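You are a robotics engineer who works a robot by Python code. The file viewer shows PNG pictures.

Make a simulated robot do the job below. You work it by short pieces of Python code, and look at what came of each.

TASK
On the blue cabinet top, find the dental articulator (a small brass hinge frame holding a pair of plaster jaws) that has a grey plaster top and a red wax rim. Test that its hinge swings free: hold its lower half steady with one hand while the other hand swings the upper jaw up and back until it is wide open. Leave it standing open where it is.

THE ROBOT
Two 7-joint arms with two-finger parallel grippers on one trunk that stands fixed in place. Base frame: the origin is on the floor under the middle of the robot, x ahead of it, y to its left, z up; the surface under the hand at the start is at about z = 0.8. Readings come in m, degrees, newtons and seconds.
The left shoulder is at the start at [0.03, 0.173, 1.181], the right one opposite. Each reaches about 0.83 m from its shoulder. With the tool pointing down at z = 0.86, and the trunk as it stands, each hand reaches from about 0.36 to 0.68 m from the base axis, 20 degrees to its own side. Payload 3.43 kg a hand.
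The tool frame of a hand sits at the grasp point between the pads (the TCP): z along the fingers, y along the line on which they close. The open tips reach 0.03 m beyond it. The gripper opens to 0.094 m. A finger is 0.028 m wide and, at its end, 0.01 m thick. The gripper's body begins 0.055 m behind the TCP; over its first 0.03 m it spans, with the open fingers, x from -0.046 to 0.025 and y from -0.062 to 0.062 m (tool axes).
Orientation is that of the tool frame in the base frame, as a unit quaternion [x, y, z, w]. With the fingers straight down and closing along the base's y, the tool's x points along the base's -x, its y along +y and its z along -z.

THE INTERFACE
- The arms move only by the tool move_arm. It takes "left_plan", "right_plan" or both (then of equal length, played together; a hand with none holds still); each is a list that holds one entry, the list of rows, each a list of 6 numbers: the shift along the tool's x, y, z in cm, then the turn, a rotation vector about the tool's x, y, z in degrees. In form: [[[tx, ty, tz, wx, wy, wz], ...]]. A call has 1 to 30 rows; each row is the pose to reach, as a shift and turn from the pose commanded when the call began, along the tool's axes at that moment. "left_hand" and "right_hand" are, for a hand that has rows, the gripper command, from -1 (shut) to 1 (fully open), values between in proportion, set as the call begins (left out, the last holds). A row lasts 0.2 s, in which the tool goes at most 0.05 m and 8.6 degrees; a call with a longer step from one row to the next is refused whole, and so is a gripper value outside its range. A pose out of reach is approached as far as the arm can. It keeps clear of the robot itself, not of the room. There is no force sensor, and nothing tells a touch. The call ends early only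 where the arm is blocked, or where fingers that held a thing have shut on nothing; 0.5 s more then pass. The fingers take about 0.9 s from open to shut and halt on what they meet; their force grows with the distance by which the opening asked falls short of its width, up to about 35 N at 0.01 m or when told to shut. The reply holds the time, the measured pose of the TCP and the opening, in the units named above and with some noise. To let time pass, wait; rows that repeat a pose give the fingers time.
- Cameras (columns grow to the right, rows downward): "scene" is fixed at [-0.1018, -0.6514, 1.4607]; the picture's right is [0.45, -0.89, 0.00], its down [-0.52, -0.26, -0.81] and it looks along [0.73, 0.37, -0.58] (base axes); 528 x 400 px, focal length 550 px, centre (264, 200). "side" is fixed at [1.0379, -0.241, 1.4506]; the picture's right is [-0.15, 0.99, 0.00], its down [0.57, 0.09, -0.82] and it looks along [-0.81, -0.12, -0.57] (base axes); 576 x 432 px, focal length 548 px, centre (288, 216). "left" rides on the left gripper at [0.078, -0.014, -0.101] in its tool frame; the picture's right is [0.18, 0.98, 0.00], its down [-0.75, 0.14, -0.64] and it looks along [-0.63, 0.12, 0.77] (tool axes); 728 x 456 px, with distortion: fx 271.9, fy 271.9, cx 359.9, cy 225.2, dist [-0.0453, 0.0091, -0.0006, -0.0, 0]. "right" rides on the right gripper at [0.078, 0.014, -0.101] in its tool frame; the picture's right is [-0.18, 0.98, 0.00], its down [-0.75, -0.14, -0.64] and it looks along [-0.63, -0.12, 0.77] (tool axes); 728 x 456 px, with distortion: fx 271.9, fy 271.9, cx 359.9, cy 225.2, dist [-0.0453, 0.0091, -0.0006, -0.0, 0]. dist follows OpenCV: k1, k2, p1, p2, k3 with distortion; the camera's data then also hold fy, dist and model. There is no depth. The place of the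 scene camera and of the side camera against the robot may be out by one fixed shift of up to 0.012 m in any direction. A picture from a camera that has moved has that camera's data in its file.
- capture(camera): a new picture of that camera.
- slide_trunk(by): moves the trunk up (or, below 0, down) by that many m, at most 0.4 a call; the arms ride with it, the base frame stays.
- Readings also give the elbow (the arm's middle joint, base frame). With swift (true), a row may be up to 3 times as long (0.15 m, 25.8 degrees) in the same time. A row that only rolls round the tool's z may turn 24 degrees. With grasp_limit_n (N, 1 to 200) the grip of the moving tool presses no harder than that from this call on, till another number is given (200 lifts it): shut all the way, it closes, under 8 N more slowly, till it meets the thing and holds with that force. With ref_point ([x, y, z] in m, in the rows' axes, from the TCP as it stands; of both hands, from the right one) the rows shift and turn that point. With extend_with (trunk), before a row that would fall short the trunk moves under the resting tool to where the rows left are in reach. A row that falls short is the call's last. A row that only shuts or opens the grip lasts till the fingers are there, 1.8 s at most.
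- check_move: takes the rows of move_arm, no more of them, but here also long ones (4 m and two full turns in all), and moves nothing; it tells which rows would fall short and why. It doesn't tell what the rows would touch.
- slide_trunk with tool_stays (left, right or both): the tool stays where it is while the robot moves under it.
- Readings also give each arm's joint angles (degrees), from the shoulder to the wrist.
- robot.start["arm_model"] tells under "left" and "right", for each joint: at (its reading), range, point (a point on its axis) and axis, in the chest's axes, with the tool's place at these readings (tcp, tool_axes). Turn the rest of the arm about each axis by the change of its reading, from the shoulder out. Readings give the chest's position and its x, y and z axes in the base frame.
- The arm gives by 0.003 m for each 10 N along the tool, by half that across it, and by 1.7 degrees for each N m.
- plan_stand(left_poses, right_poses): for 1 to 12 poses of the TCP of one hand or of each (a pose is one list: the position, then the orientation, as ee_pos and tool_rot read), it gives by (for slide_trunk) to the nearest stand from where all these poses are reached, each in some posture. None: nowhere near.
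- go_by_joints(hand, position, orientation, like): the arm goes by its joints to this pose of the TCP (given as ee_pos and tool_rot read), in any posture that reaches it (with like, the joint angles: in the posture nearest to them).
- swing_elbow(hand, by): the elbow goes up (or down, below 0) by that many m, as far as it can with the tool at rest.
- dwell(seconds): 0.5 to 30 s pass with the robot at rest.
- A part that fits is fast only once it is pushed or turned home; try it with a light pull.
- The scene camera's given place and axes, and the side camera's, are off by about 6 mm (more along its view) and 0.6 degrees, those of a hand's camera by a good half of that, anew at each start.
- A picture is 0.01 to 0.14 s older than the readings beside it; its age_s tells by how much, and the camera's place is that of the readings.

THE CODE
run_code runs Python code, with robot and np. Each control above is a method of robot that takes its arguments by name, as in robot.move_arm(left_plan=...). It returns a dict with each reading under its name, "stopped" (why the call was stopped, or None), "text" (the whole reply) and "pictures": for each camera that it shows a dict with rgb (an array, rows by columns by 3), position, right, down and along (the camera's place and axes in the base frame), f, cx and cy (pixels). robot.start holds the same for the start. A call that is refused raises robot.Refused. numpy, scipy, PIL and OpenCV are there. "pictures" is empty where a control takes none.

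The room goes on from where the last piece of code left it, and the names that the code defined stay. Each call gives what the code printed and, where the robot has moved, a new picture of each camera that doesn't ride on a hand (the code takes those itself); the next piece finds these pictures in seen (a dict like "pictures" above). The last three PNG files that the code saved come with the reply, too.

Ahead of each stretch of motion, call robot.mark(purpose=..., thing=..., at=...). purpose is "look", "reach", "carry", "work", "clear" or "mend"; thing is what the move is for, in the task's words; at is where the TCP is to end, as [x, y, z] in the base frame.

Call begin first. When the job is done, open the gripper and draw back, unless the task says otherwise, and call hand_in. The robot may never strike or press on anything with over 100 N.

Request:
begin()

```text
The code runs in /workdir/runs/start0.
t: 0.0
left_ee_pos: [0.4255, -0.056, 1.1603]
left_tool_rot: [0.0, 1.0, 0.0, 0.0]
left_opening: 0.0939
left_joint angles: [-40.5, 36.8, -7.9, 88.7, -12.9, 66.6, 40.1]
left_elbow: [0.2023, 0.1234, 1.4525]
right_ee_pos: [0.409, -0.4317, 1.1671]
right_tool_rot: [0.0, 1.0, 0.0, 0.0]
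right_opening: 0.0939
right_joint angles: [21.2, 15.5, -4.9, 87.7, -17.9, 68.8, -20.5]
right_elbow: [0.1407, -0.3178, 1.4458]
trunk travel left (down, up): [-0.298, 0.112]
chest position: [0.0004, 0.0002, 1.1814]
chest axes: [[1.0, -0.0002, 0.0], [0.0002, 1.0, 0.0], [0.0, 0.0, 1.0]]
at 0 s; pictures: scene, side
```

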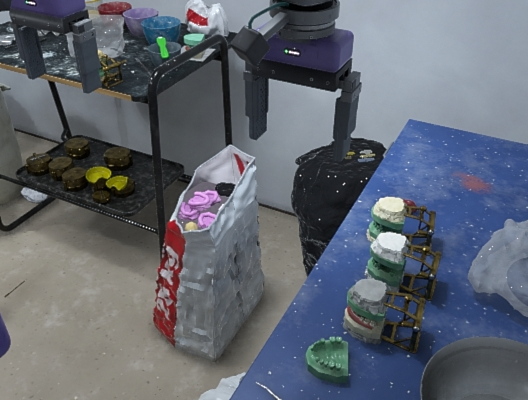

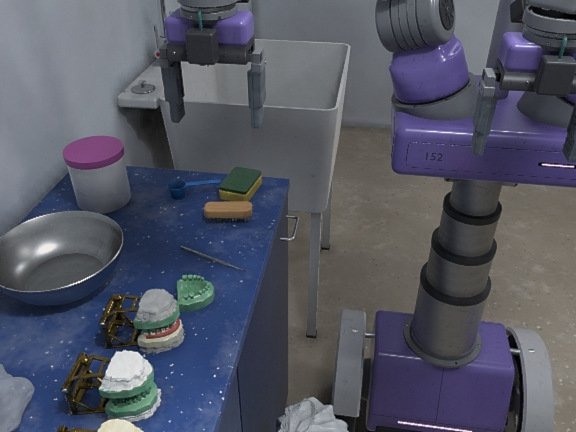

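```python
import cv2, numpy as np
from PIL import Image
print(robot.start.keys())
print(robot.start['arm_model'])
P={}
for c in ['scene','side','left','right']:
    r=robot.capture(camera=c)
    P[c]=r['pictures'][c]
    print(c,{k:v for k,v in P[c].items() if k!='rgb'})
def crop(p,box,s,name):
    im=Image.fromarray(p['rgb'] if isinstance(p,dict) else p).crop(box)
    im=im.resize((im.width*s,im.height*s),Image.BICUBIC); im.save(name)
crop(P['scene'],(300,180,460,400),5,'a.png')
crop(P['side'],(50,260,230,432),6,'b.png')
Image.fromarray(np.vstack([P['left']['rgb'],P['right']['rgb']])).save('c.png')
```

```text
dict_keys(['stopped', 'text', 't', 'left_ee_pos', 'left_tool_rot', 'left_opening', 'left_joint angles', 'left_elbow', 'right_ee_pos', 'right_tool_rot', 'right_opening', 'right_joint angles', 'right_elbow', 'trunk travel left (down, up)', 'chest position', 'chest axes', 'pictures', 'arm_model'])
{'left': {'at': [-40.51, 36.76, -7.9, 88.74, -12.93, 66.64, 40.07], 'range': [[-129.0, 129.0], [-84.0, 118.0], [-147.0, 147.0], [2.0, 147.0], [-164.0, 164.0], [-115.0, 115.0], [-172.0, 172.0]], 'point': [[0.03, 0.1192, -0.1485], [0.03, 0.1734, 0.0], [0.074, 0.1647, 0.0857], [0.2013, 0.1234, 0.2709], [0.2838, 0.0643, 0.2649], [0.4259, -0.0553, 0.1847], [0.4259, -0.0553, 0.1147]], 'axis': [[0.0, 0.3429, 0.9394], [0.6495, 0.7142, -0.2607], [-0.455, 0.0904, -0.8859], [0.5597, 0.8028, -0.2055], [-0.7025, 0.5911, 0.3963], [0.6439, 0.7651, 0.0], [-0.0002, 0.0002, 1.0]], 'slides': [False, False, False, False, False, False, False], 'tcp': [0.426, -0.0553, -0.0203], 'tool_axes': [[-1.0, 0.0001, -0.0002], [0.0001, 1.0, -0.0002], [0.0002, -0.0002, -1.0]]}, 'right': {'at': [21.21, 15.53, -4.87, 87.7, -17.92, 68.8, -20.46], 'range': [[-129.0, 129.0], [-84.0, 118.0], [-147.0, 147.0], [2.0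, 147.0], [-164.0, 164.0], [-115.0, 115.0], [-172.0, 172.0]], 'point': [[0.03, -0.1192, -0.1485], [0.03, -0.1734, 0.0], [0.0541, -0.2142, 0.0843], [0.1411, -0.3203, 0.267], [0.2319, -0.3658, 0.2641], [0.4087, -0.4317, 0.1909], [0.4087, -0.4317, 0.1209]], 'axis': [[0.0, 0.3429, -0.9394], [0.3618, 0.8757, 0.3197], [0.2495, -0.4214, 0.8719], [0.4368, 0.8525, 0.287], [0.8736, -0.3259, -0.3616], [0.3496, 0.9369, 0.0002], [0.0001, 0.0002, -1.0]], 'slides': [False, False, False, False, False, False, False], 'tcp': [0.4087, -0.4317, -0.0141], 'tool_axes': [[-1.0, 0.0001, -0.0001], [0.0001, 1.0, 0.0002], [0.0001, 0.0002, -1.0]]}}
scene {'position': array([-0.1018, -0.6514,  1.4607]), 'right': array([ 0.4546, -0.8907,  0.    ]), 'down': array([-0.5166, -0.2637, -0.8146]), 'along': array([ 0.7256,  0.3703, -0.58  ]), 'f': 549.5, 'cx': 264.0, 'cy': 200.0, 'age_s': 0.025}
side {'position': array([ 1.0379, -0.241 ,  1.4506]), 'right': array([-0.151 ,  0.9885,  0.    ]), 'down': array([ 0.5679,  0.0868, -0.8185]), 'along': array([-0.8091, -0.1236, -0.5745]), 'f': 548.4, 'cx': 288.0, 'cy': 216.0, 'age_s': 0.024}
left {'position': array([ 0.348 , -0.0708,  1.262 ]), 'right': array([-0.1852,  0.9827, -0.0016]), 'down': array([0.7541, 0.1431, 0.641 ]), 'along': array([ 0.6301,  0.1175, -0.7675]), 'f': 271.9, 'cx': 359.9, 'cy': 225.2, 'fy': 271.9, 'dist': array([-0.0453,  0.0091, -0.0006, -0.    ,  0.    ]), 'model': 'radial', 'age_s': 0.017}
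right {'position': array([ 0.3312, -0.4164,  1.2668]), 'right': array([1.838e-01, 9.830e-01, 7.000e-04]), 'down': array([ 0.7539, -0.1414,  0.6415]), 'along': array([ 0.6307, -0.1174, -0.7671]), 'f': 271.9, 'cx': 359.9, 'cy': 225.2, 'fy': 271.9, 'dist': array([-0.0453,  0.0091, -0.0006, -0.    ,  0.    ]), 'model': 'radial', 'age_s': 0.017}
at 0 s; pictures: a.png, b.png, c.png
```

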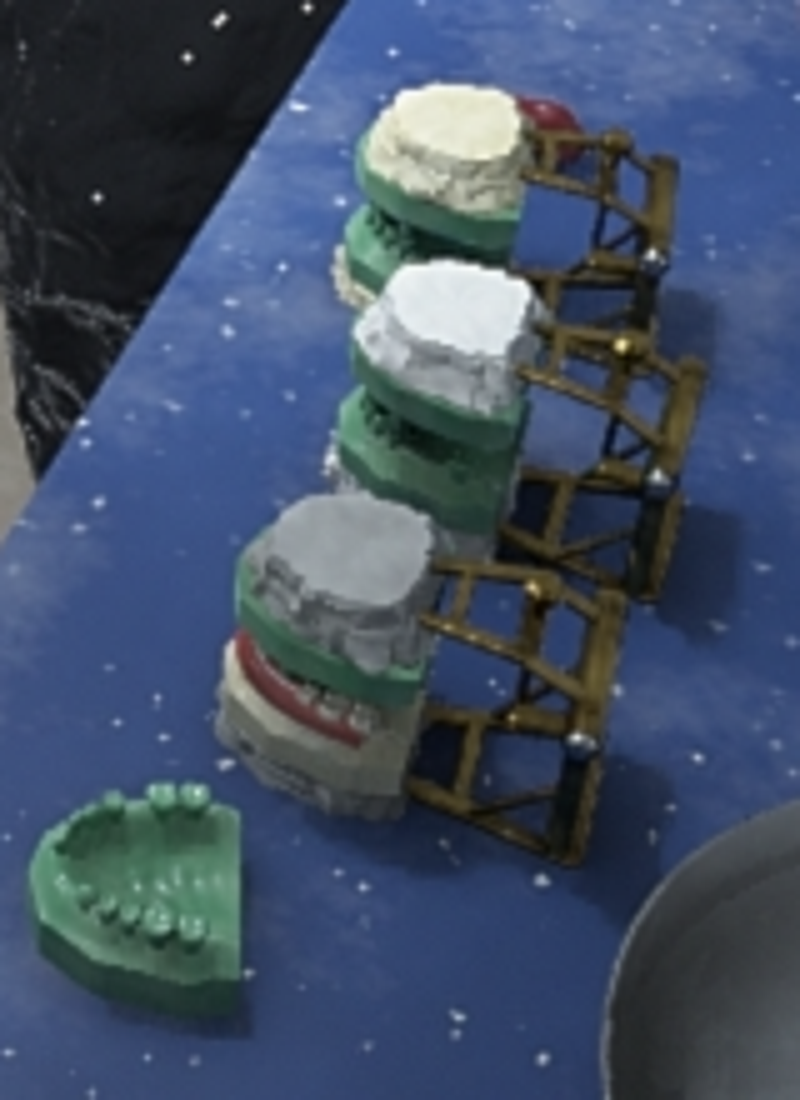

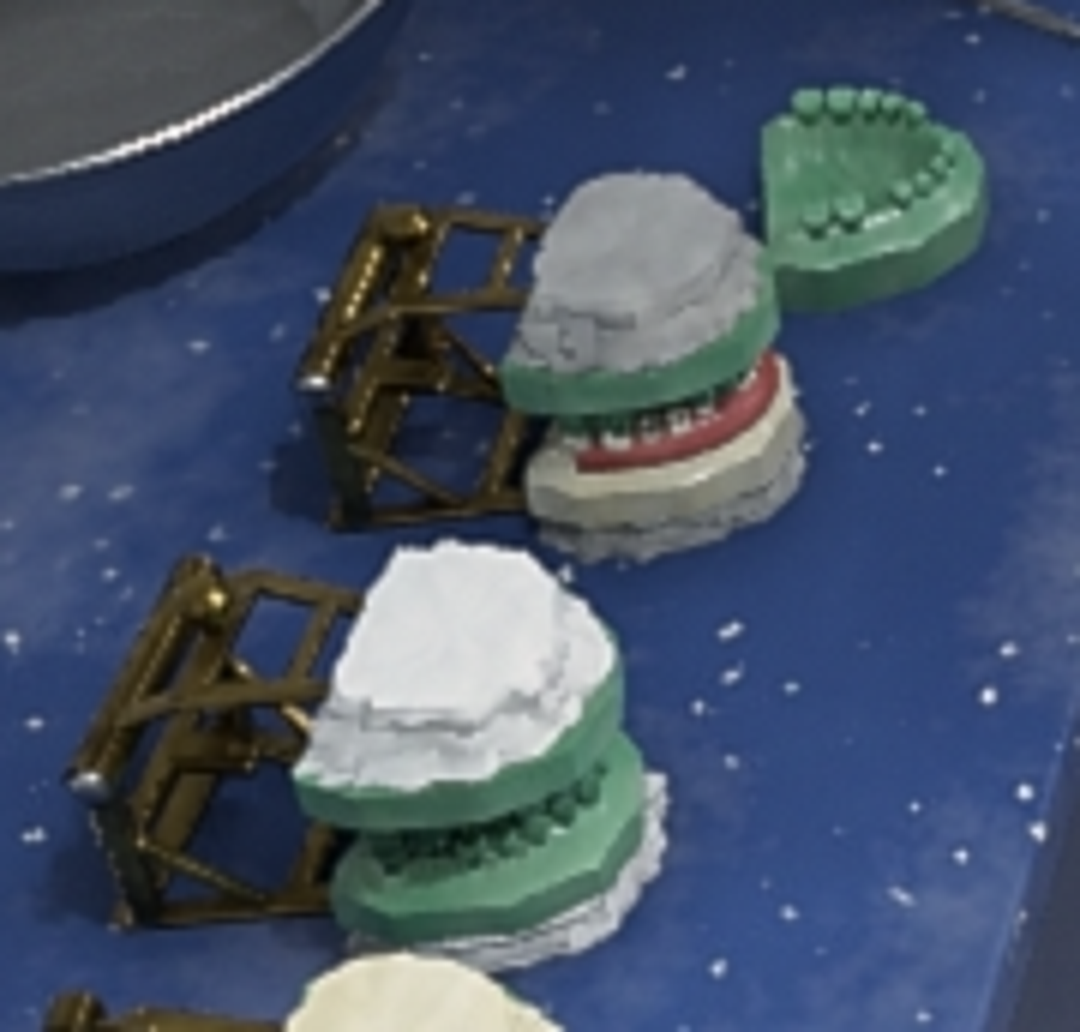

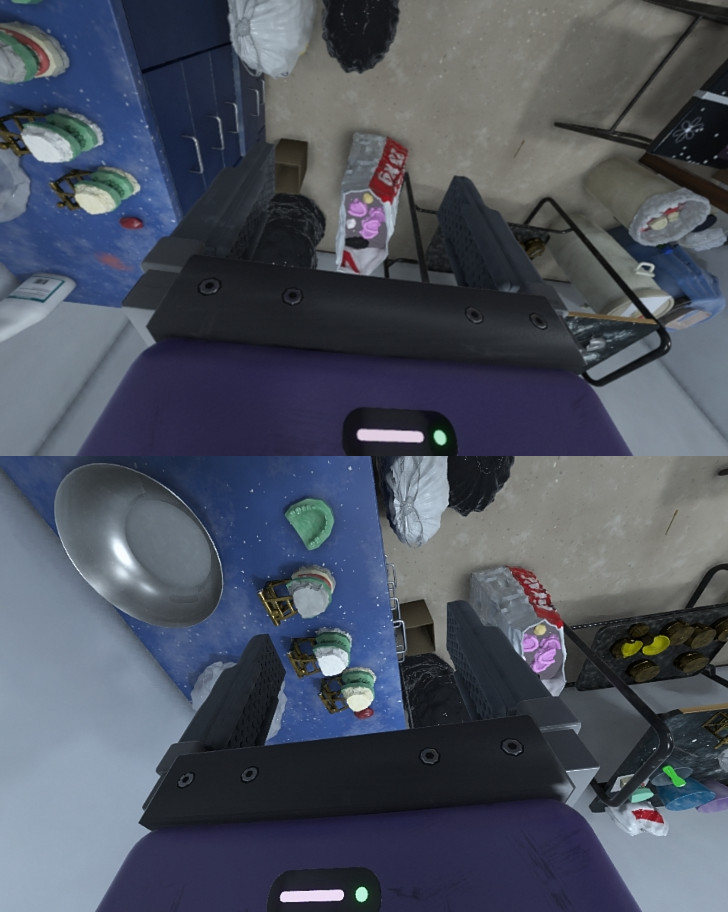

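```python
def avg(c,n=8):
    ims=[];
    for i in range(n):
        p=robot.capture(camera=c)['pictures'][c]; ims.append(p['rgb'].astype(float))
    p=dict(p); p['rgb']=np.clip(np.mean(ims,0),0,255).astype(np.uint8); return p
for c in P: P[c]=avg(c)
def crop(p,box,s,name,gam=1.0,grid=10):
    a=(p['rgb'] if isinstance(p,dict) else p)
    a=(255*(a/255.)**gam).astype(np.uint8)
    im=Image.fromarray(a).crop(box)
    im=np.array(im.resize((im.width*s,im.height*s),Image.BICUBIC))
    if grid:
        for u in range((box[0]//grid+1)*grid,box[2],grid):
            x=int((u-box[0]+.5)*s); cv2.line(im,(x,0),(x,8),(255,255,0),1); cv2.putText(im,str(u),(x-12,20),0,.4,(255,255,0),1)
        for v in range((box[1]//grid+1)*grid,box[3],grid):
            y=int((v-box[1]+.5)*s); cv2.line(im,(0,y),(8,y),(255,255,0),1); cv2.putText(im,str(v),(10,y+4),0,.4,(255,255,0),1)
    if name: Image.fromarray(im).save(name)
    return im
crop(P['right'],(245,30,365,230),6,'a.png',.8)
crop(P['scene'],(335,268,435,360),11,'b.png',.7)
crop(P['side'],(90,280,195,362),11,'c.png',.7)
```

```text
at 0 s; pictures: a.png, b.png, c.png
```

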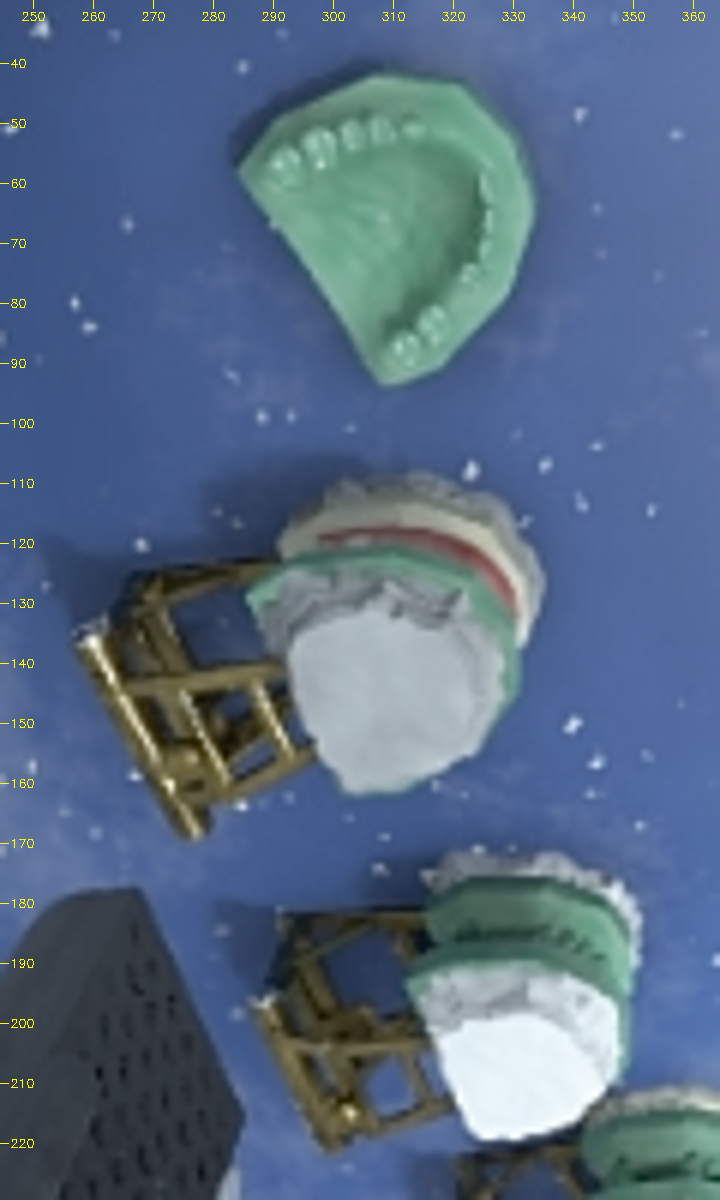

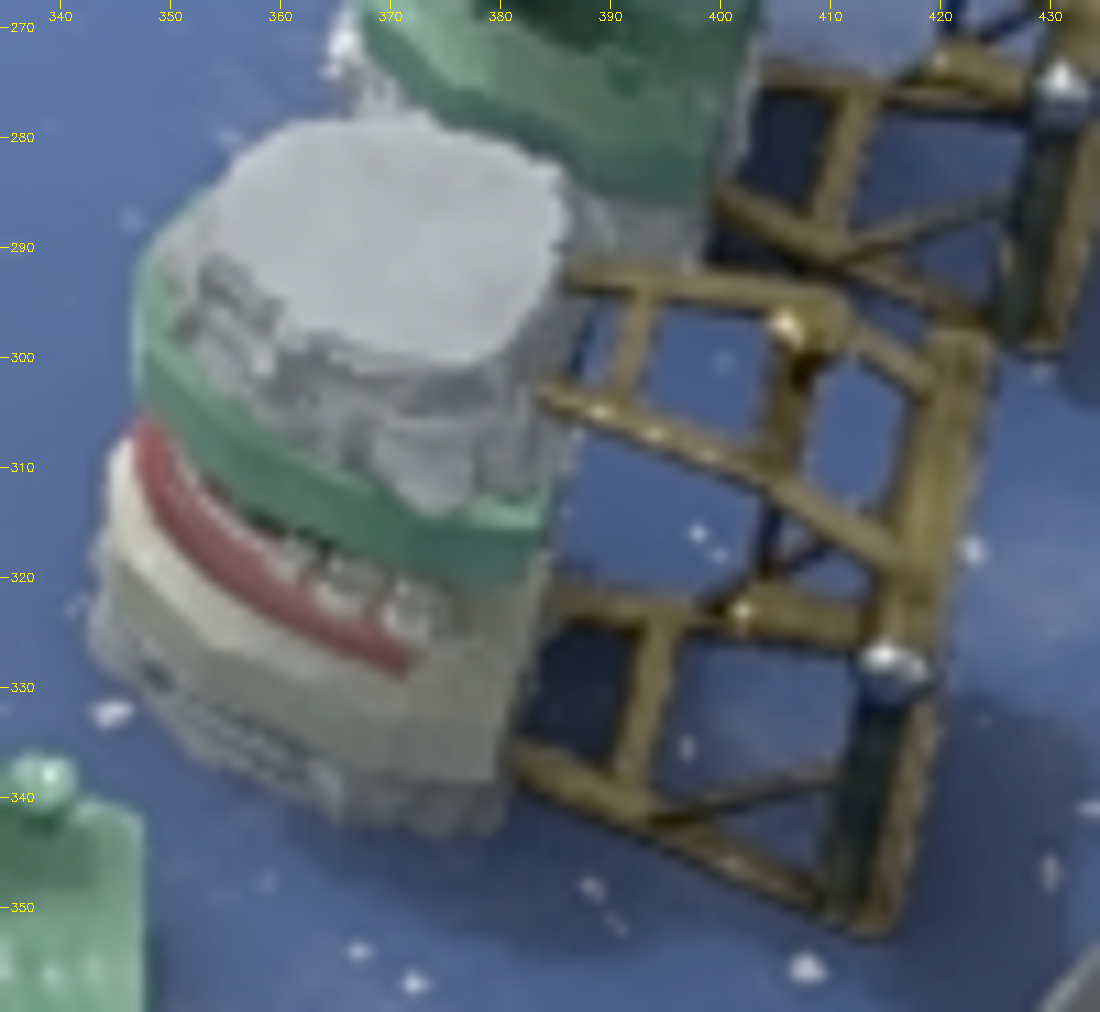

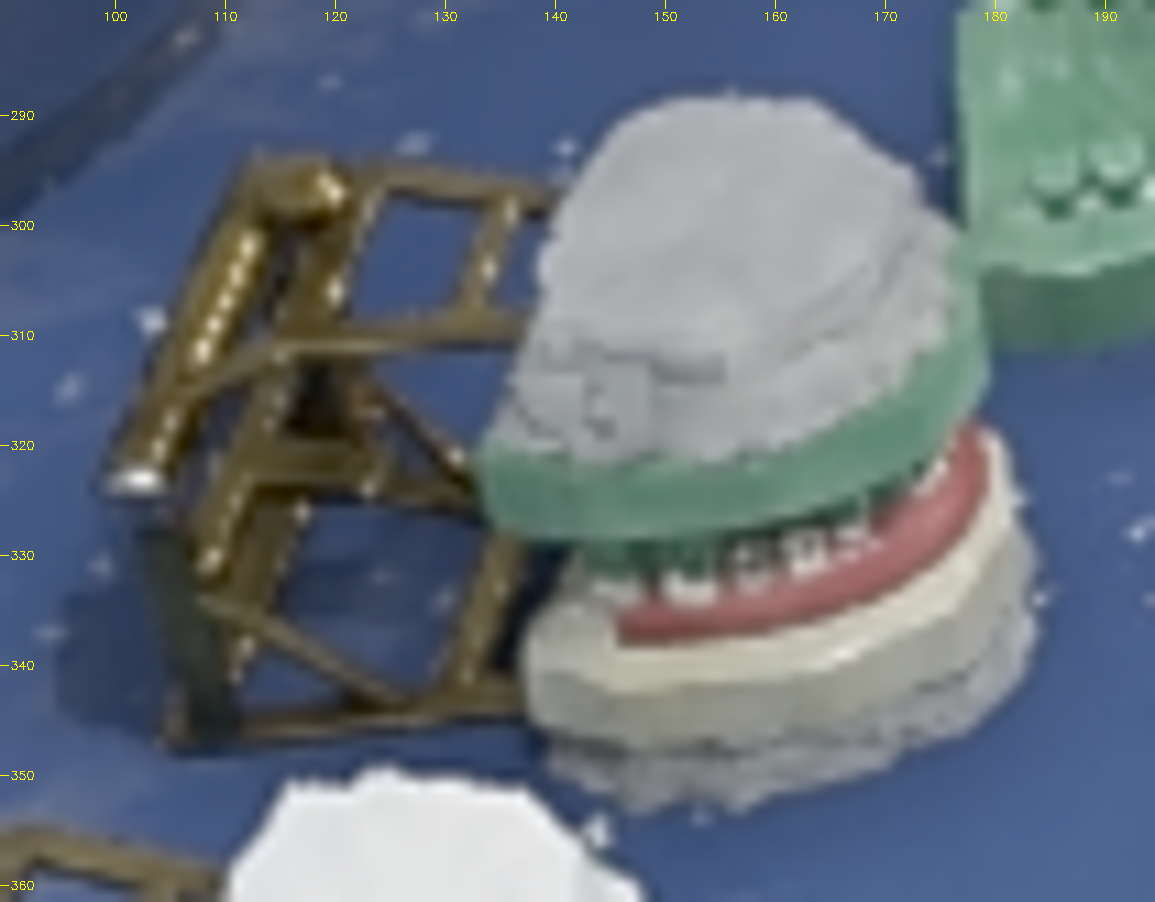

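```python
from scipy.spatial.transform import Rotation as Rot
def ray(p,uv):
    u,v=uv
    if 'dist' in p:
        K=np.array([[p['f'],0,p['cx']],[0,p.get('fy',p['f']),p['cy']],[0,0,1.]])
        x,y=cv2.undistortPoints(np.array([[[u,v]]],float),K,np.array(p['dist'],float))[0,0]
    else: x,y=(u-p['cx'])/p['f'],(v-p['cy'])/p['f']
    d=x*np.array(p['right'])+y*np.array(p['down'])+np.array(p['along'])
    return np.array(p['position']),d/np.linalg.norm(d)
def proj(p,X):
    X=np.atleast_2d(X)-p['position']
    c=np.stack([X@p['right'],X@p['down'],X@p['along']],1)
    x,y=c[:,0]/c[:,2],c[:,1]/c[:,2]
    if 'dist' in p:
        k1,k2,p1,p2,k3=p['dist']; r2=x*x+y*y; f=1+k1*r2+k2*r2**2+k3*r2**3
        x,y=x*f+2*p1*x*y+p2*(r2+2*x*x), y*f+p1*(r2+2*y*y)+2*p2*x*y
    return np.stack([x*p['f']+p['cx'],y*p['f']+p['cy']],1)
def tri(obs):
    A=np.zeros((3,3));b=np.zeros(3);rs=[ray(p,uv) for p,uv in obs]
    for o,d in rs:
        M=np.eye(3)-np.outer(d,d);A+=M;b+=M@o
    X=np.linalg.solve(A,b)
    return X,[round(float(np.linalg.norm(np.cross(X-o,d))),4) for o,d in rs]
def onz(p,uv,z):
    o,d=ray(p,uv); return o+d*(z-o[2])/d[2]
np.set_printoptions(precision=4,suppress=True)
S,D,Rr,L=P['scene'],P['side'],P['right'],P['left']
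print('near ball',tri([(S,(415.5,329)),(Rr,(259.5,135.5))]))
print('far ball',tri([(D,(102,323.5)),(Rr,(277.5,168.5)),(S,(422,299))]))
print('screw',tri([(D,(117,297)),(Rr,(274.5,155.5)),(S,(407.5,297.5))]))
print('upper green near corner',tri([(Rr,(286,128.5)),(S,(383.5,315.3))]))
print('upper green far corner',tri([(Rr,(302,161.5)),(D,(133,321))]))
print('top centre',tri([(Rr,(308,146)),(D,(155,300)),(S,(370,289))]))
print('near foot',tri([(Rr,(267,125)),(S,(415,352))]))
print('loose corner',tri([(Rr,(309,93)),(D,(177.5,303.5)),(S,(347.5,342))]))
print('speck',tri([(Rr,(268,120.3)),(S,(407.7,355.5))]))
print('speck',tri([(Rr,(323,107.7)),(S,(344.7,332.3))]))
def ortho(p,z,x0=.35,x1=.85,y0=-.8,y1=-.3,res=.001):
    xs=np.arange(x1,x0,-res); ys=np.arange(y1,y0,-res)
    X,Y=np.meshgrid(xs,ys,indexing='ij')
    uv=proj(p,np.stack([X.ravel(),Y.ravel(),np.full(X.size,z)],1)).reshape(X.shape+(2,)).astype(np.float32)
    return cv2.remap(p['rgb'],uv[...,0],uv[...,1],cv2.INTER_CUBIC)
Image.fromarray(np.vstack([np.hstack([ortho(S,.8),ortho(D,.8)]),np.hstack([ortho(Rr,.8),ortho(L,.8)])])).save('a.png')
```

```text
near ball (array([ 0.4623, -0.6003,  0.8607]), [0.0034, 0.0034])
far ball (array([ 0.5212, -0.5939,  0.863 ]), [0.0003, 0.0045, 0.0043])
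screw (array([ 0.4886, -0.5787,  0.8881]), [0.0014, 0.0044, 0.0033])
upper green near corner (array([ 0.4572, -0.5535,  0.8705]), [0.004, 0.004])
upper green far corner (array([ 0.5126, -0.5473,  0.8661]), [0.0023, 0.0023])
top centre (array([ 0.4838, -0.5241,  0.8855]), [0.0032, 0.0005, 0.0033])
near foot (array([ 0.4653, -0.6051,  0.8094]), [0.0056, 0.0056])
loose corner (array([ 0.4264, -0.515 ,  0.8247]), [0.0042, 0.0006, 0.0038])
speck (array([ 0.4568, -0.5986,  0.8087]), [0.0034, 0.0034])
speck (array([ 0.4536, -0.5019,  0.8123]), [0.0034, 0.0034])
at 0 s; pictures: a.png
```

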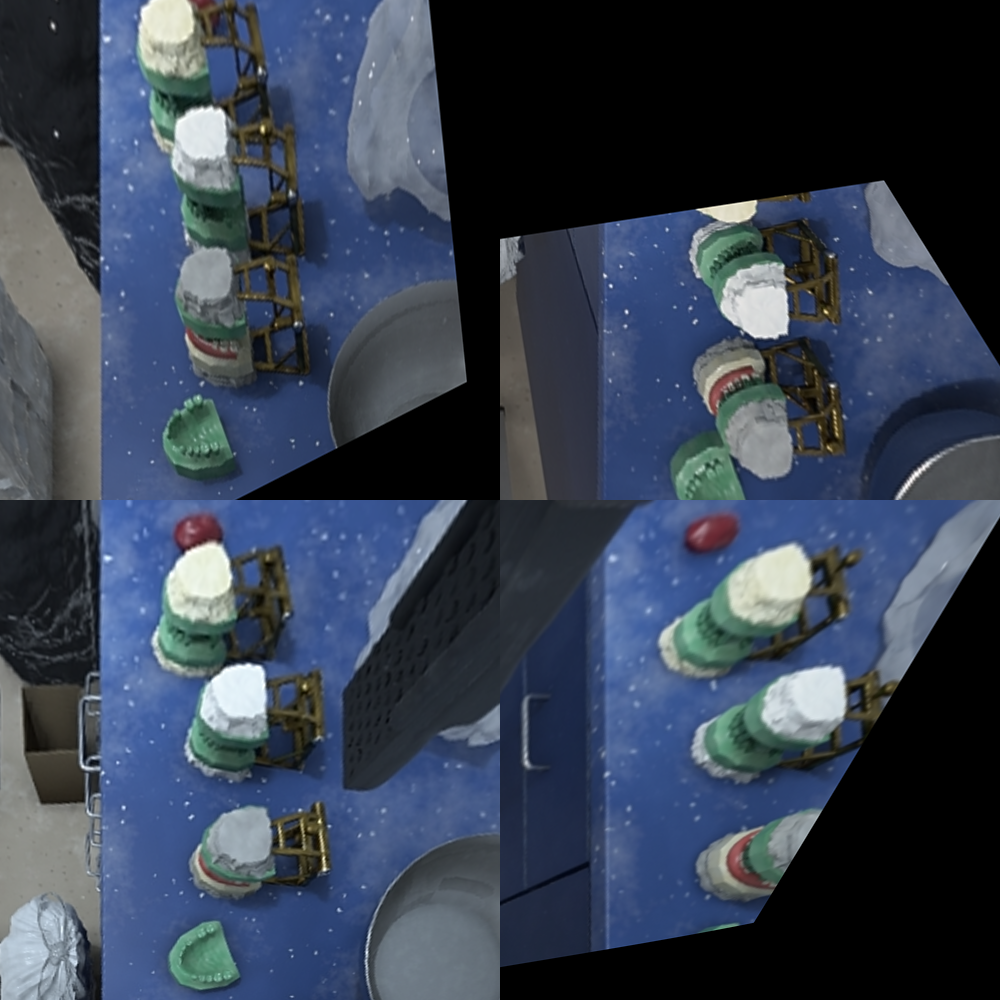

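```python
from scipy import ndimage as ndi
from scipy.spatial import cKDTree
def specks(p,th=18):
    a=p['rgb'].astype(np.float32); g=a[...,0]*.6+a[...,1]*.4
    med=cv2.medianBlur(p['rgb'],9).astype(float)
    blue=(med[...,2]>med[...,0]*1.35)&(med[...,2]>med[...,1]*1.2)&(med[...,1]>med[...,0]*1.08)&(med[...,2]>55)
    blue=ndi.binary_erosion(blue,iterations=2)
    d=ndi.gaussian_filter(g-(med[...,0]*.6+med[...,1]*.4),.7)
    pk=(d==ndi.maximum_filter(d,5))&(d>th)&blue
    out=[]
    for v,u in zip(*np.nonzero(pk)):
        if 2<v<g.shape[0]-3 and 2<u<g.shape[1]-3:
            w=np.clip(d[v-2:v+3,u-2:u+3]-d[v,u]*.3,0,None); yy,xx=np.mgrid[-2:3,-2:3]
            out.append((u+(w*xx).sum()/w.sum(),v+(w*yy).sum()/w.sum(),d[v,u]))
    return np.array(out)
SP={};XY={}
for c in P:
    s=specks(P[c],14); xy=np.array([onz(P[c],q[:2],.805) for q in s])
    m=(xy[:,1]<-.41)&(xy[:,1]>-.9)&(xy[:,0]>.1)&(xy[:,0]<1.2)
    SP[c]=s[m];XY[c]=xy[m,:2];print(c,m.sum())
for c in ['scene','side','left']:
    d=(XY[c][:,None]-XY['right'][None]).reshape(-1,2); d=d[np.abs(d).max(1)<.035]
    t=cKDTree(d); n=np.array([len(k) for k in t.query_ball_point(d,.003)]); i=np.argsort(-n)[:3]
    print(c,d[i],n[i],np.median(n))
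crop(P['scene'],(230,50,380,170),7,'a.png',.7)
crop(P['side'],(150,30,280,135),8,'b.png',.7)
Image.fromarray(np.hstack([crop(P['scene'],(0,0,120,110),6,None,.7),crop(P['side'],(465,60,576,170),6,None,.7)])).save('c.png')
```

```text
scene 119
side 92
left 41
right 109
scene [[ 0.0077 -0.0028]
 [ 0.0085 -0.0023]
 [ 0.0078 -0.0015]] [23 23 22] 2.0
side [[ 0.0009 -0.0028]
 [ 0.0005 -0.002 ]
 [ 0.001  -0.0023]] [26 25 25] 2.0
left [[-0.0006 -0.0042]
 [-0.0004 -0.003 ]
 [-0.0002 -0.0032]] [31 30 30] 2.0
at 0 s; pictures: a.png, b.png, c.png
```

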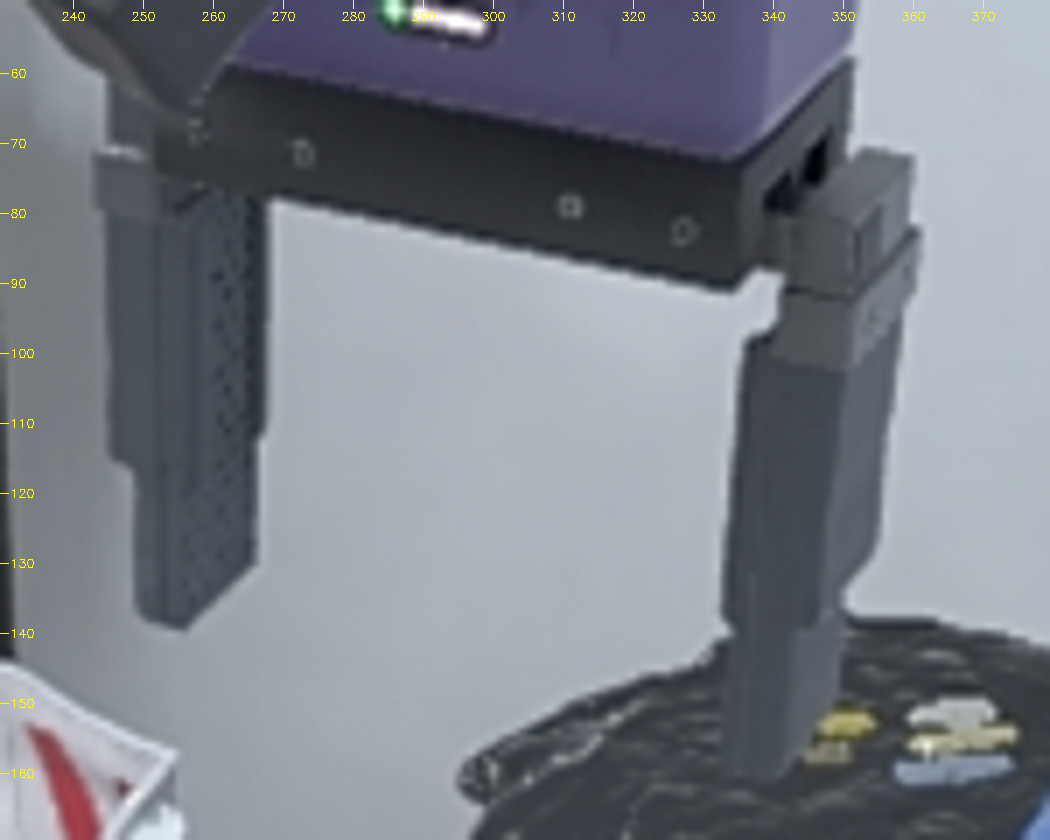

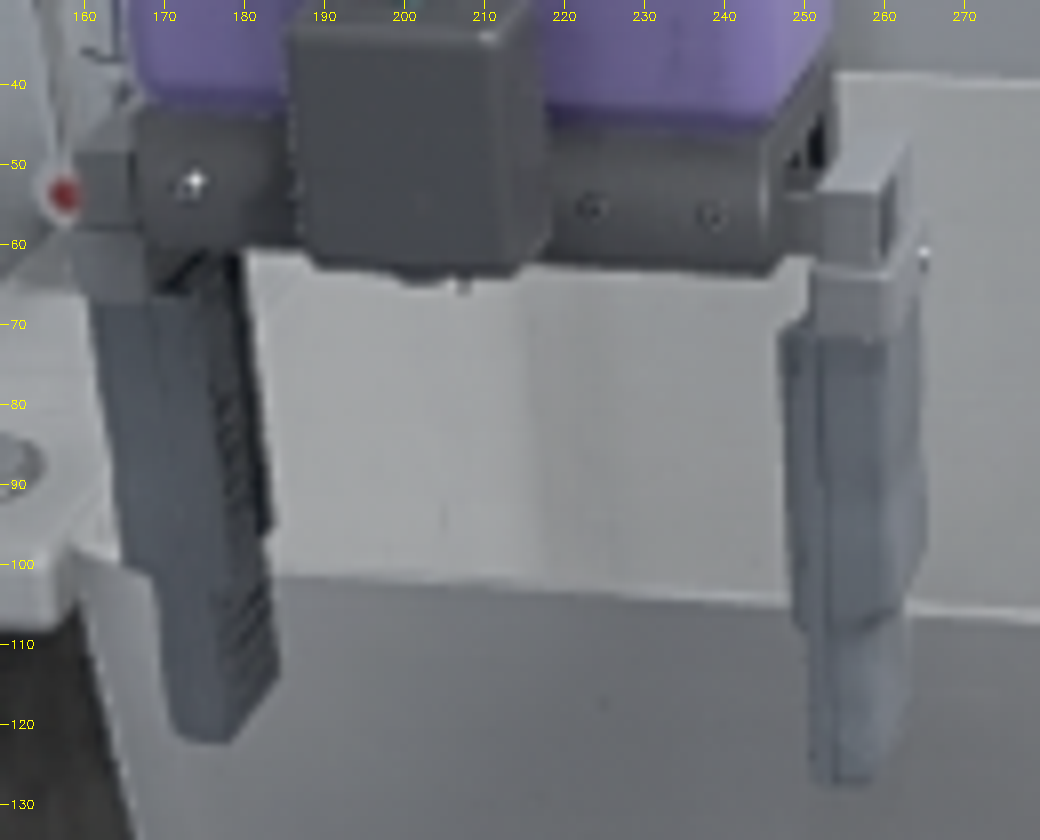

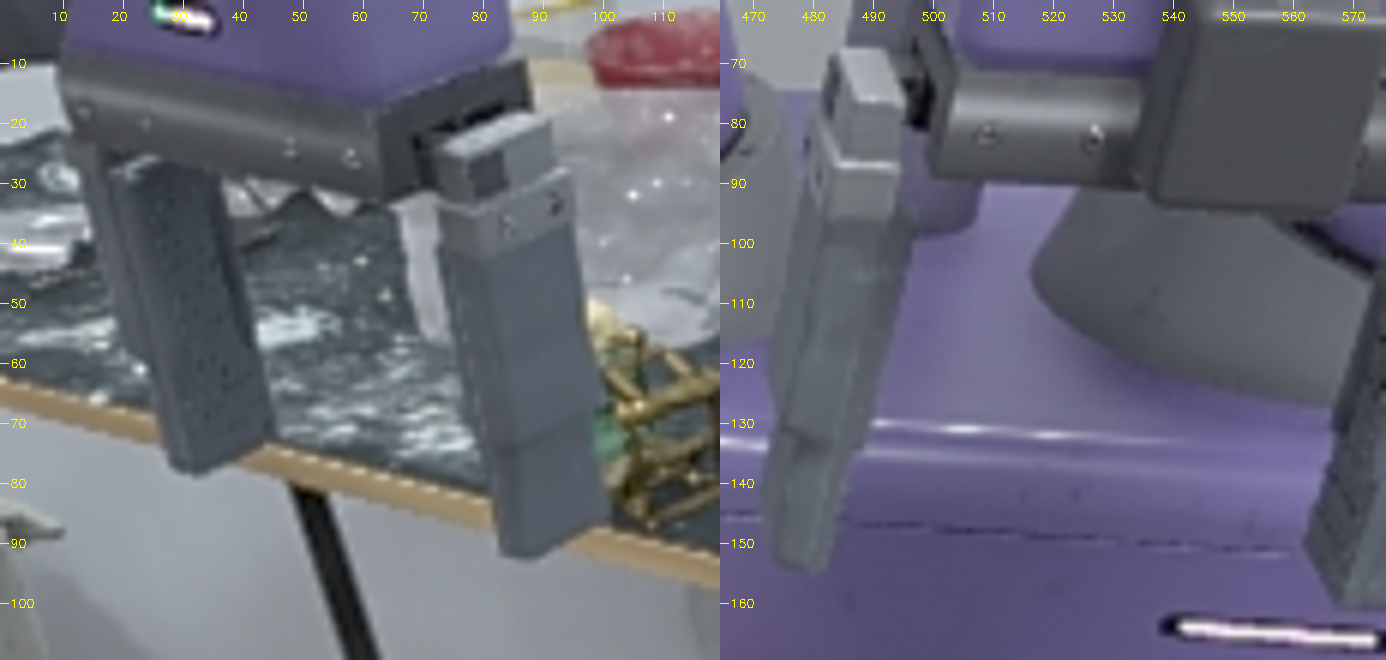

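```python
from scipy.optimize import least_squares
cams=['scene','side','left','right']
def corr(p,v):
    q=dict(p); M=np.stack([p['right'],p['down'],p['along']],1)
    U,_,Vt=np.linalg.svd(M); M=U@Vt
    q['position']=p['position']+M@v[:3]; M2=M@Rot.from_rotvec(v[3:]).as_matrix()
    q['right'],q['down'],q['along']=M2.T; return q
st=robot.start
TP={'left':np.array([.4259,-.0555,1.1607]),'right':np.array([.4090,-.4316,1.1672])}
R0=np.diag([-1,1,-1.])
scr=[('scene','right',1,(1,1),(257.5,68.3)),('scene','right',1,(1,0),(272.7,71.5)),('scene','right',1,(-1,0),(311,79)),('scene','right',1,(-1,1),(327.3,82.5)),
('scene','left',1,(1,1),(13.5,17.5)),('scene','left',1,(1,0),(24,19.7)),('scene','left',1,(-1,0),(48,24.3)),('scene','left',1,(-1,1),(58,25.8)),
('right','right',1,(-1,1),(185,323)),('right','right',1,(-1,0),(250,318)),('right','right',1,(1,0),(429,300)),('right','right',1,(1,1),(511,290)),
('left','left',1,(-1,1),(209,286)),('left','left',1,(-1,0),(292,296)),('left','left',1,(1,0),(474,315)),('left','left',1,(1,1),(539,320)),
('side','right',-1,(-1,1),(173,53)),('side','right',-1,(1,0),(223.5,55.5)),('side','right',-1,(1,1),(238.5,56.5)),('side','left',-1,(-1,1),(509,81.7)),('side','left',-1,(-1,0),(526.5,82.5))]
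def onzs(p,uvs,z): return np.array([onz(p,q,z)[:2] for q in uvs])
def normd(p,uv):
    if 'dist' in p:
        K=np.array([[p['f'],0,p['cx']],[0,p['f'],p['cy']],[0,0,1.]])
        n=cv2.undistortPoints(np.array(uv,float)[:,None].copy(),K,np.array(p['dist'],float))[:,0]
    else: n=(np.array(uv)-[p['cx'],p['cy']])/p['f']
    return np.c_[n,np.ones(len(n))]
N={c:normd(P[c],SP[c][:,:2]) for c in cams}
def xyof(q,n,z):
    d=n@np.stack([q['right'],q['down'],q['along']]); return (q['position']+d*((z-q['position'][2])/d[:,2:3]))[:,:2]
off={'scene':[.008,-.0023],'side':[.001,-.0023],'left':[0,-.0035],'right':[0,0]}
cur={c:XY[c]-off[c] for c in cams}
x=np.r_[np.zeros(24),.805,.02,.022,.04,-.063]
for it,th in enumerate([.004,.004,.003,.002]):
    pairs=[]
    for i,a in enumerate(cams):
        for b in cams[i+1:]:
            d,j=cKDTree(cur[b]).query(cur[a]); m=d<th; pairs.append((a,b,np.nonzero(m)[0],j[m]))
    def res(x):
        Q={c:corr(P[c],x[6*i:6*i+6]) for i,c in enumerate(cams)}
        xy={c:xyof(Q[c],N[c],x[24]) for c in cams}
        r=[((xy[a][i]-xy[b][j])/.0007).ravel() for a,b,i,j in pairs]
        for c,h,sx,(sy,k),uv in scr:
            X=TP[h]+R0@np.array([sx*x[25],sy*x[26+k],x[28]])
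            r.append((proj(Q[c],X)[0]-uv)/(0.7 if c in('scene','side') else 3))
        for i,c in enumerate(cams):
            s=(.008,.008) if i<2 else (.0025,.004)
            r.append(x[6*i:6*i+3]/s[0]); r.append(x[6*i+3:6*i+6]/s[1])
        return np.concatenate(r)
    sol=least_squares(res,x,loss='soft_l1',x_scale=.01); x=sol.x
    Q={c:corr(P[c],x[6*i:6*i+6]) for i,c in enumerate(cams)}
    cur={c:xyof(Q[c],N[c],x[24]) for c in cams}
    print([len(p[2]) for p in pairs],np.sqrt(np.mean(sol.fun**2)))
print(x[:24].reshape(4,6),x[24:]); print(sol.fun[-66:])
print(np.sqrt(np.diag(np.linalg.inv(sol.jac.T@sol.jac))))
CV={c:x[6*i:6*i+6].copy() for i,c in enumerate(cams)}; ZT=x[24]
S,D,Rr,L=Q['scene'],Q['side'],Q['right'],Q['left']
print('near ball',tri([(S,(415.5,329)),(Rr,(259.5,135.5))]))
print('far ball',tri([(D,(102,323.5)),(Rr,(277.5,168.5)),(S,(422,299))]))
print('screw',tri([(D,(117,297)),(Rr,(274.5,155.5)),(S,(407.5,297.5))]))
print('upper green near corner',tri([(Rr,(286,128.5)),(S,(383.5,315.3))]))
print('upper green far corner',tri([(Rr,(302,161.5)),(D,(133,321))]))
print('top centre',tri([(Rr,(308,146)),(D,(155,300)),(S,(370,289))]))
print('near foot',tri([(Rr,(267,125)),(S,(415,352))]))
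print('loose corner',tri([(Rr,(309,93)),(D,(177.5,303.5)),(S,(347.5,342))]))
crop(P['left'],(0,0,120,120),8,'a.png',.8)
```

```text
[30, 9, 28, 13, 32, 31] 0.5106613094534987
[30, 28, 47, 13, 36, 31] 0.5587072523888021
[30, 28, 47, 13, 36, 31] 0.5587072523888021
[29, 28, 47, 13, 35, 30] 0.5001632479542031
[[-0.002  -0.0004  0.0025 -0.0088 -0.     -0.0023]
 [ 0.0013  0.0059  0.0056  0.002  -0.004  -0.0017]
 [-0.0013  0.0017  0.002  -0.0016  0.0023  0.0016]
 [ 0.0014  0.0016 -0.0002 -0.001  -0.0065 -0.0018]] [ 0.8019  0.023   0.0216  0.0394 -0.065 ]
[ 0.0633 -0.3609  0.0055 -0.5165 -0.0754 -0.091   0.0903 -0.3092  0.3739
 -0.2178 -0.7148 -0.5369 -0.2021 -0.0449  0.3209  0.8181  0.2459  0.0415
 -0.2235 -0.197  -0.2229 -0.229  -0.1367 -0.0228 -0.2294 -0.2188 -0.1366
 -0.2638 -0.2668 -0.188  -0.4117  0.1903 -0.2727 -0.2161  0.337   0.016
  0.4909 -0.2843  0.3772  0.3186  0.4322  0.5501 -0.2508 -0.0509  0.3158
 -1.1057 -0.0038 -0.2839  0.1606  0.7433  0.7033  0.2482 -0.494  -0.2153
 -0.5353  0.6892  0.8133 -0.4105  0.5702  0.3989  0.5555  0.6447 -0.0908
 -0.2415 -1.6278 -0.4533]
[0.0013 0.0019 0.0019 0.001  0.0017 0.0011 0.0014 0.002  0.0018 0.0013
 0.0018 0.0011 0.0004 0.0015 0.0017 0.0012 0.0014 0.0014 0.0004 0.0015
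 0.0016 0.0013 0.0017 0.0013 0.0023 0.0009 0.0003 0.0003 0.0021]
near ball (array([ 0.463 , -0.6024,  0.8552]), [0.0002, 0.0002])
far ball (array([ 0.5218, -0.5955,  0.8578]), [0.0005, 0.0005, 0.0009])
screw (array([ 0.4892, -0.5802,  0.8828]), [0.0009, 0.0007, 0.001])
upper green near corner (array([ 0.4585, -0.5552,  0.8635]), [0.0006, 0.0006])
upper green far corner (array([ 0.515 , -0.5487,  0.8636]), [0.0006, 0.0006])
top centre (array([ 0.4844, -0.5253,  0.8799]), [0.0005, 0.0004, 0.0002])
near foot (array([ 0.4661, -0.6076,  0.8029]), [0.002, 0.002])
loose corner (array([ 0.4264, -0.5167,  0.8186]), [0.0012, 0.0005, 0.0007])
at 0 s; pictures: a.png
```

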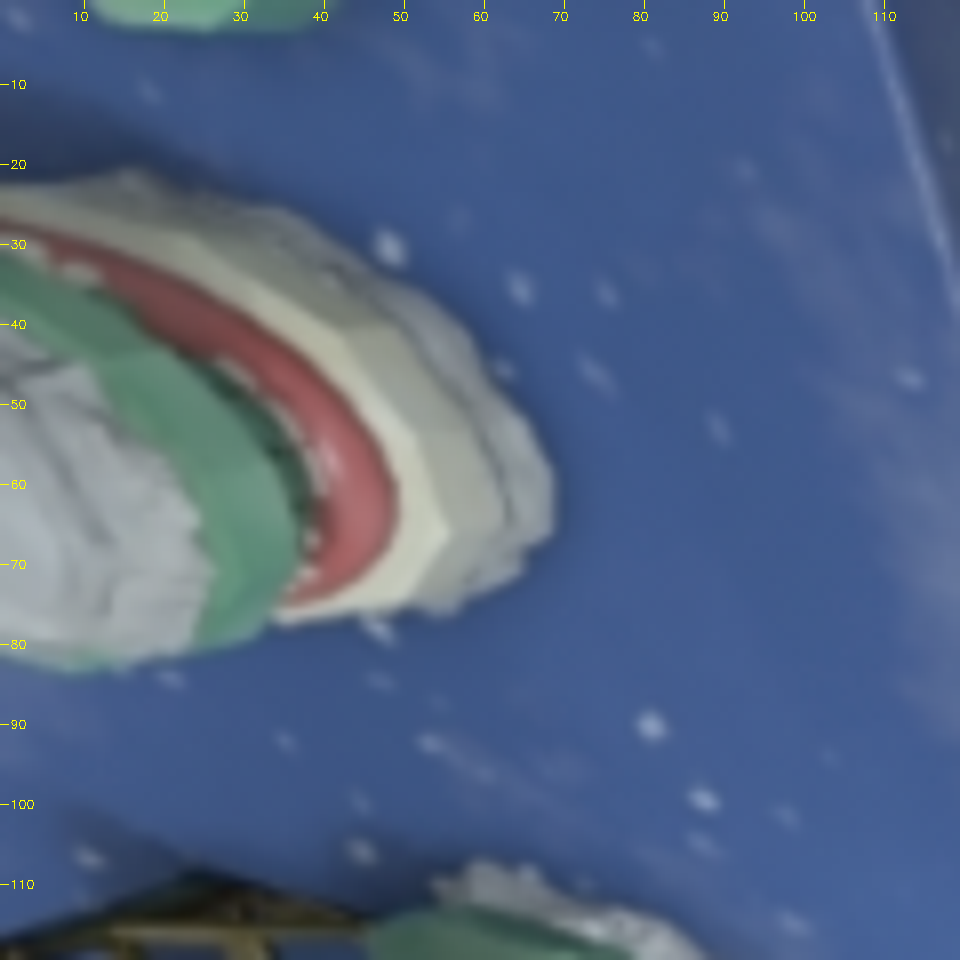

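```python
yaw=np.radians(6.6)
A=np.array([np.cos(yaw),np.sin(yaw),0]);F=np.array([-np.sin(yaw),np.cos(yaw),0]);Z=np.array([0,0,1.])
H=np.array([.4924,-.599,.856])
def W(a,f,z): return np.array([H[0],H[1],0])+a*A+f*F+z*Z
def loc(X): return np.array([(X-H)@A,(X-H)@F,X[2]])
def lortho(p,z,a0=-.06,a1=.06,f0=-.02,f1=.13,res=.0003):
    aa=np.arange(a1,a0,-res); ff=np.arange(f1,f0,-res)
    a,f=np.meshgrid(aa,ff,indexing='ij')
    X=W(0,0,z)+a.reshape(-1,1)*A+f.reshape(-1,1)*F
    uv=proj(p,X).reshape(a.shape+(2,)).astype(np.float32)
    im=cv2.remap((255*(p['rgb']/255.)**.75).astype(np.uint8),uv[...,0],uv[...,1],cv2.INTER_CUBIC); ov=im.copy()
    for k in range(int(round(a0*100)),int(round(a1*100))+1):
        y=int((a1-k/100)/res); cv2.line(ov,(0,y),(9999,y),(255,255,0),1); cv2.putText(im,str(k),(2,y),0,.4,(255,255,0)); 
    for k in range(int(round(f0*100)),int(round(f1*100))+1):
        xx=int((f1-k/100)/res); cv2.line(ov,(xx,0),(xx,9999),(255,255,0),1); cv2.putText(im,str(k),(xx,12),0,.4,(255,255,0))
    return cv2.addWeighted(im,.8,ov,.2,0)
for n,o in [('lower front top',[(L,(55.5,66)),(D,(180,327))]),('lower cast near',[(L,(41.5,41)),(S,(347,320))]),('lowcast near2',[(L,(23,29.5)),(S,(355,327))]),('red end near',[(Rr,(298,119.3)),(S,(371.5,327.5))]),('upper front',[(L,(27,70)),(D,(177,305))])]:
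    X,e=tri(o);print(n,loc(X),e)
Image.fromarray(np.vstack([np.hstack([lortho(p,z) for p in (S,D,Rr)]) for z in (.8635,.88)])).save('a.png')
Image.fromarray(np.vstack([np.hstack([lortho(p,z) for p in (S,D,Rr)]) for z in (.822,.802)])).save('b.png')
Image.fromarray(np.vstack([np.hstack([lortho(L,z) for z in (.8635,.822,.802)]),np.hstack([lortho(p,.856) for p in (S,D,Rr)])])).save('c.png')
```

```text
lower front top [0.0124 0.1104 0.8348] [0.0025, 0.0025]
lower cast near [-0.0148  0.0991  0.8197] [0.0006, 0.0006]
lowcast near2 [-0.0267  0.0845  0.8219] [0.0001, 0.0001]
red end near [-0.0279  0.0608  0.8316] [0.0002, 0.0002]
upper front [0.0099 0.1107 0.877 ] [0.0032, 0.0032]
at 0 s; pictures: a.png, b.png, c.png
```

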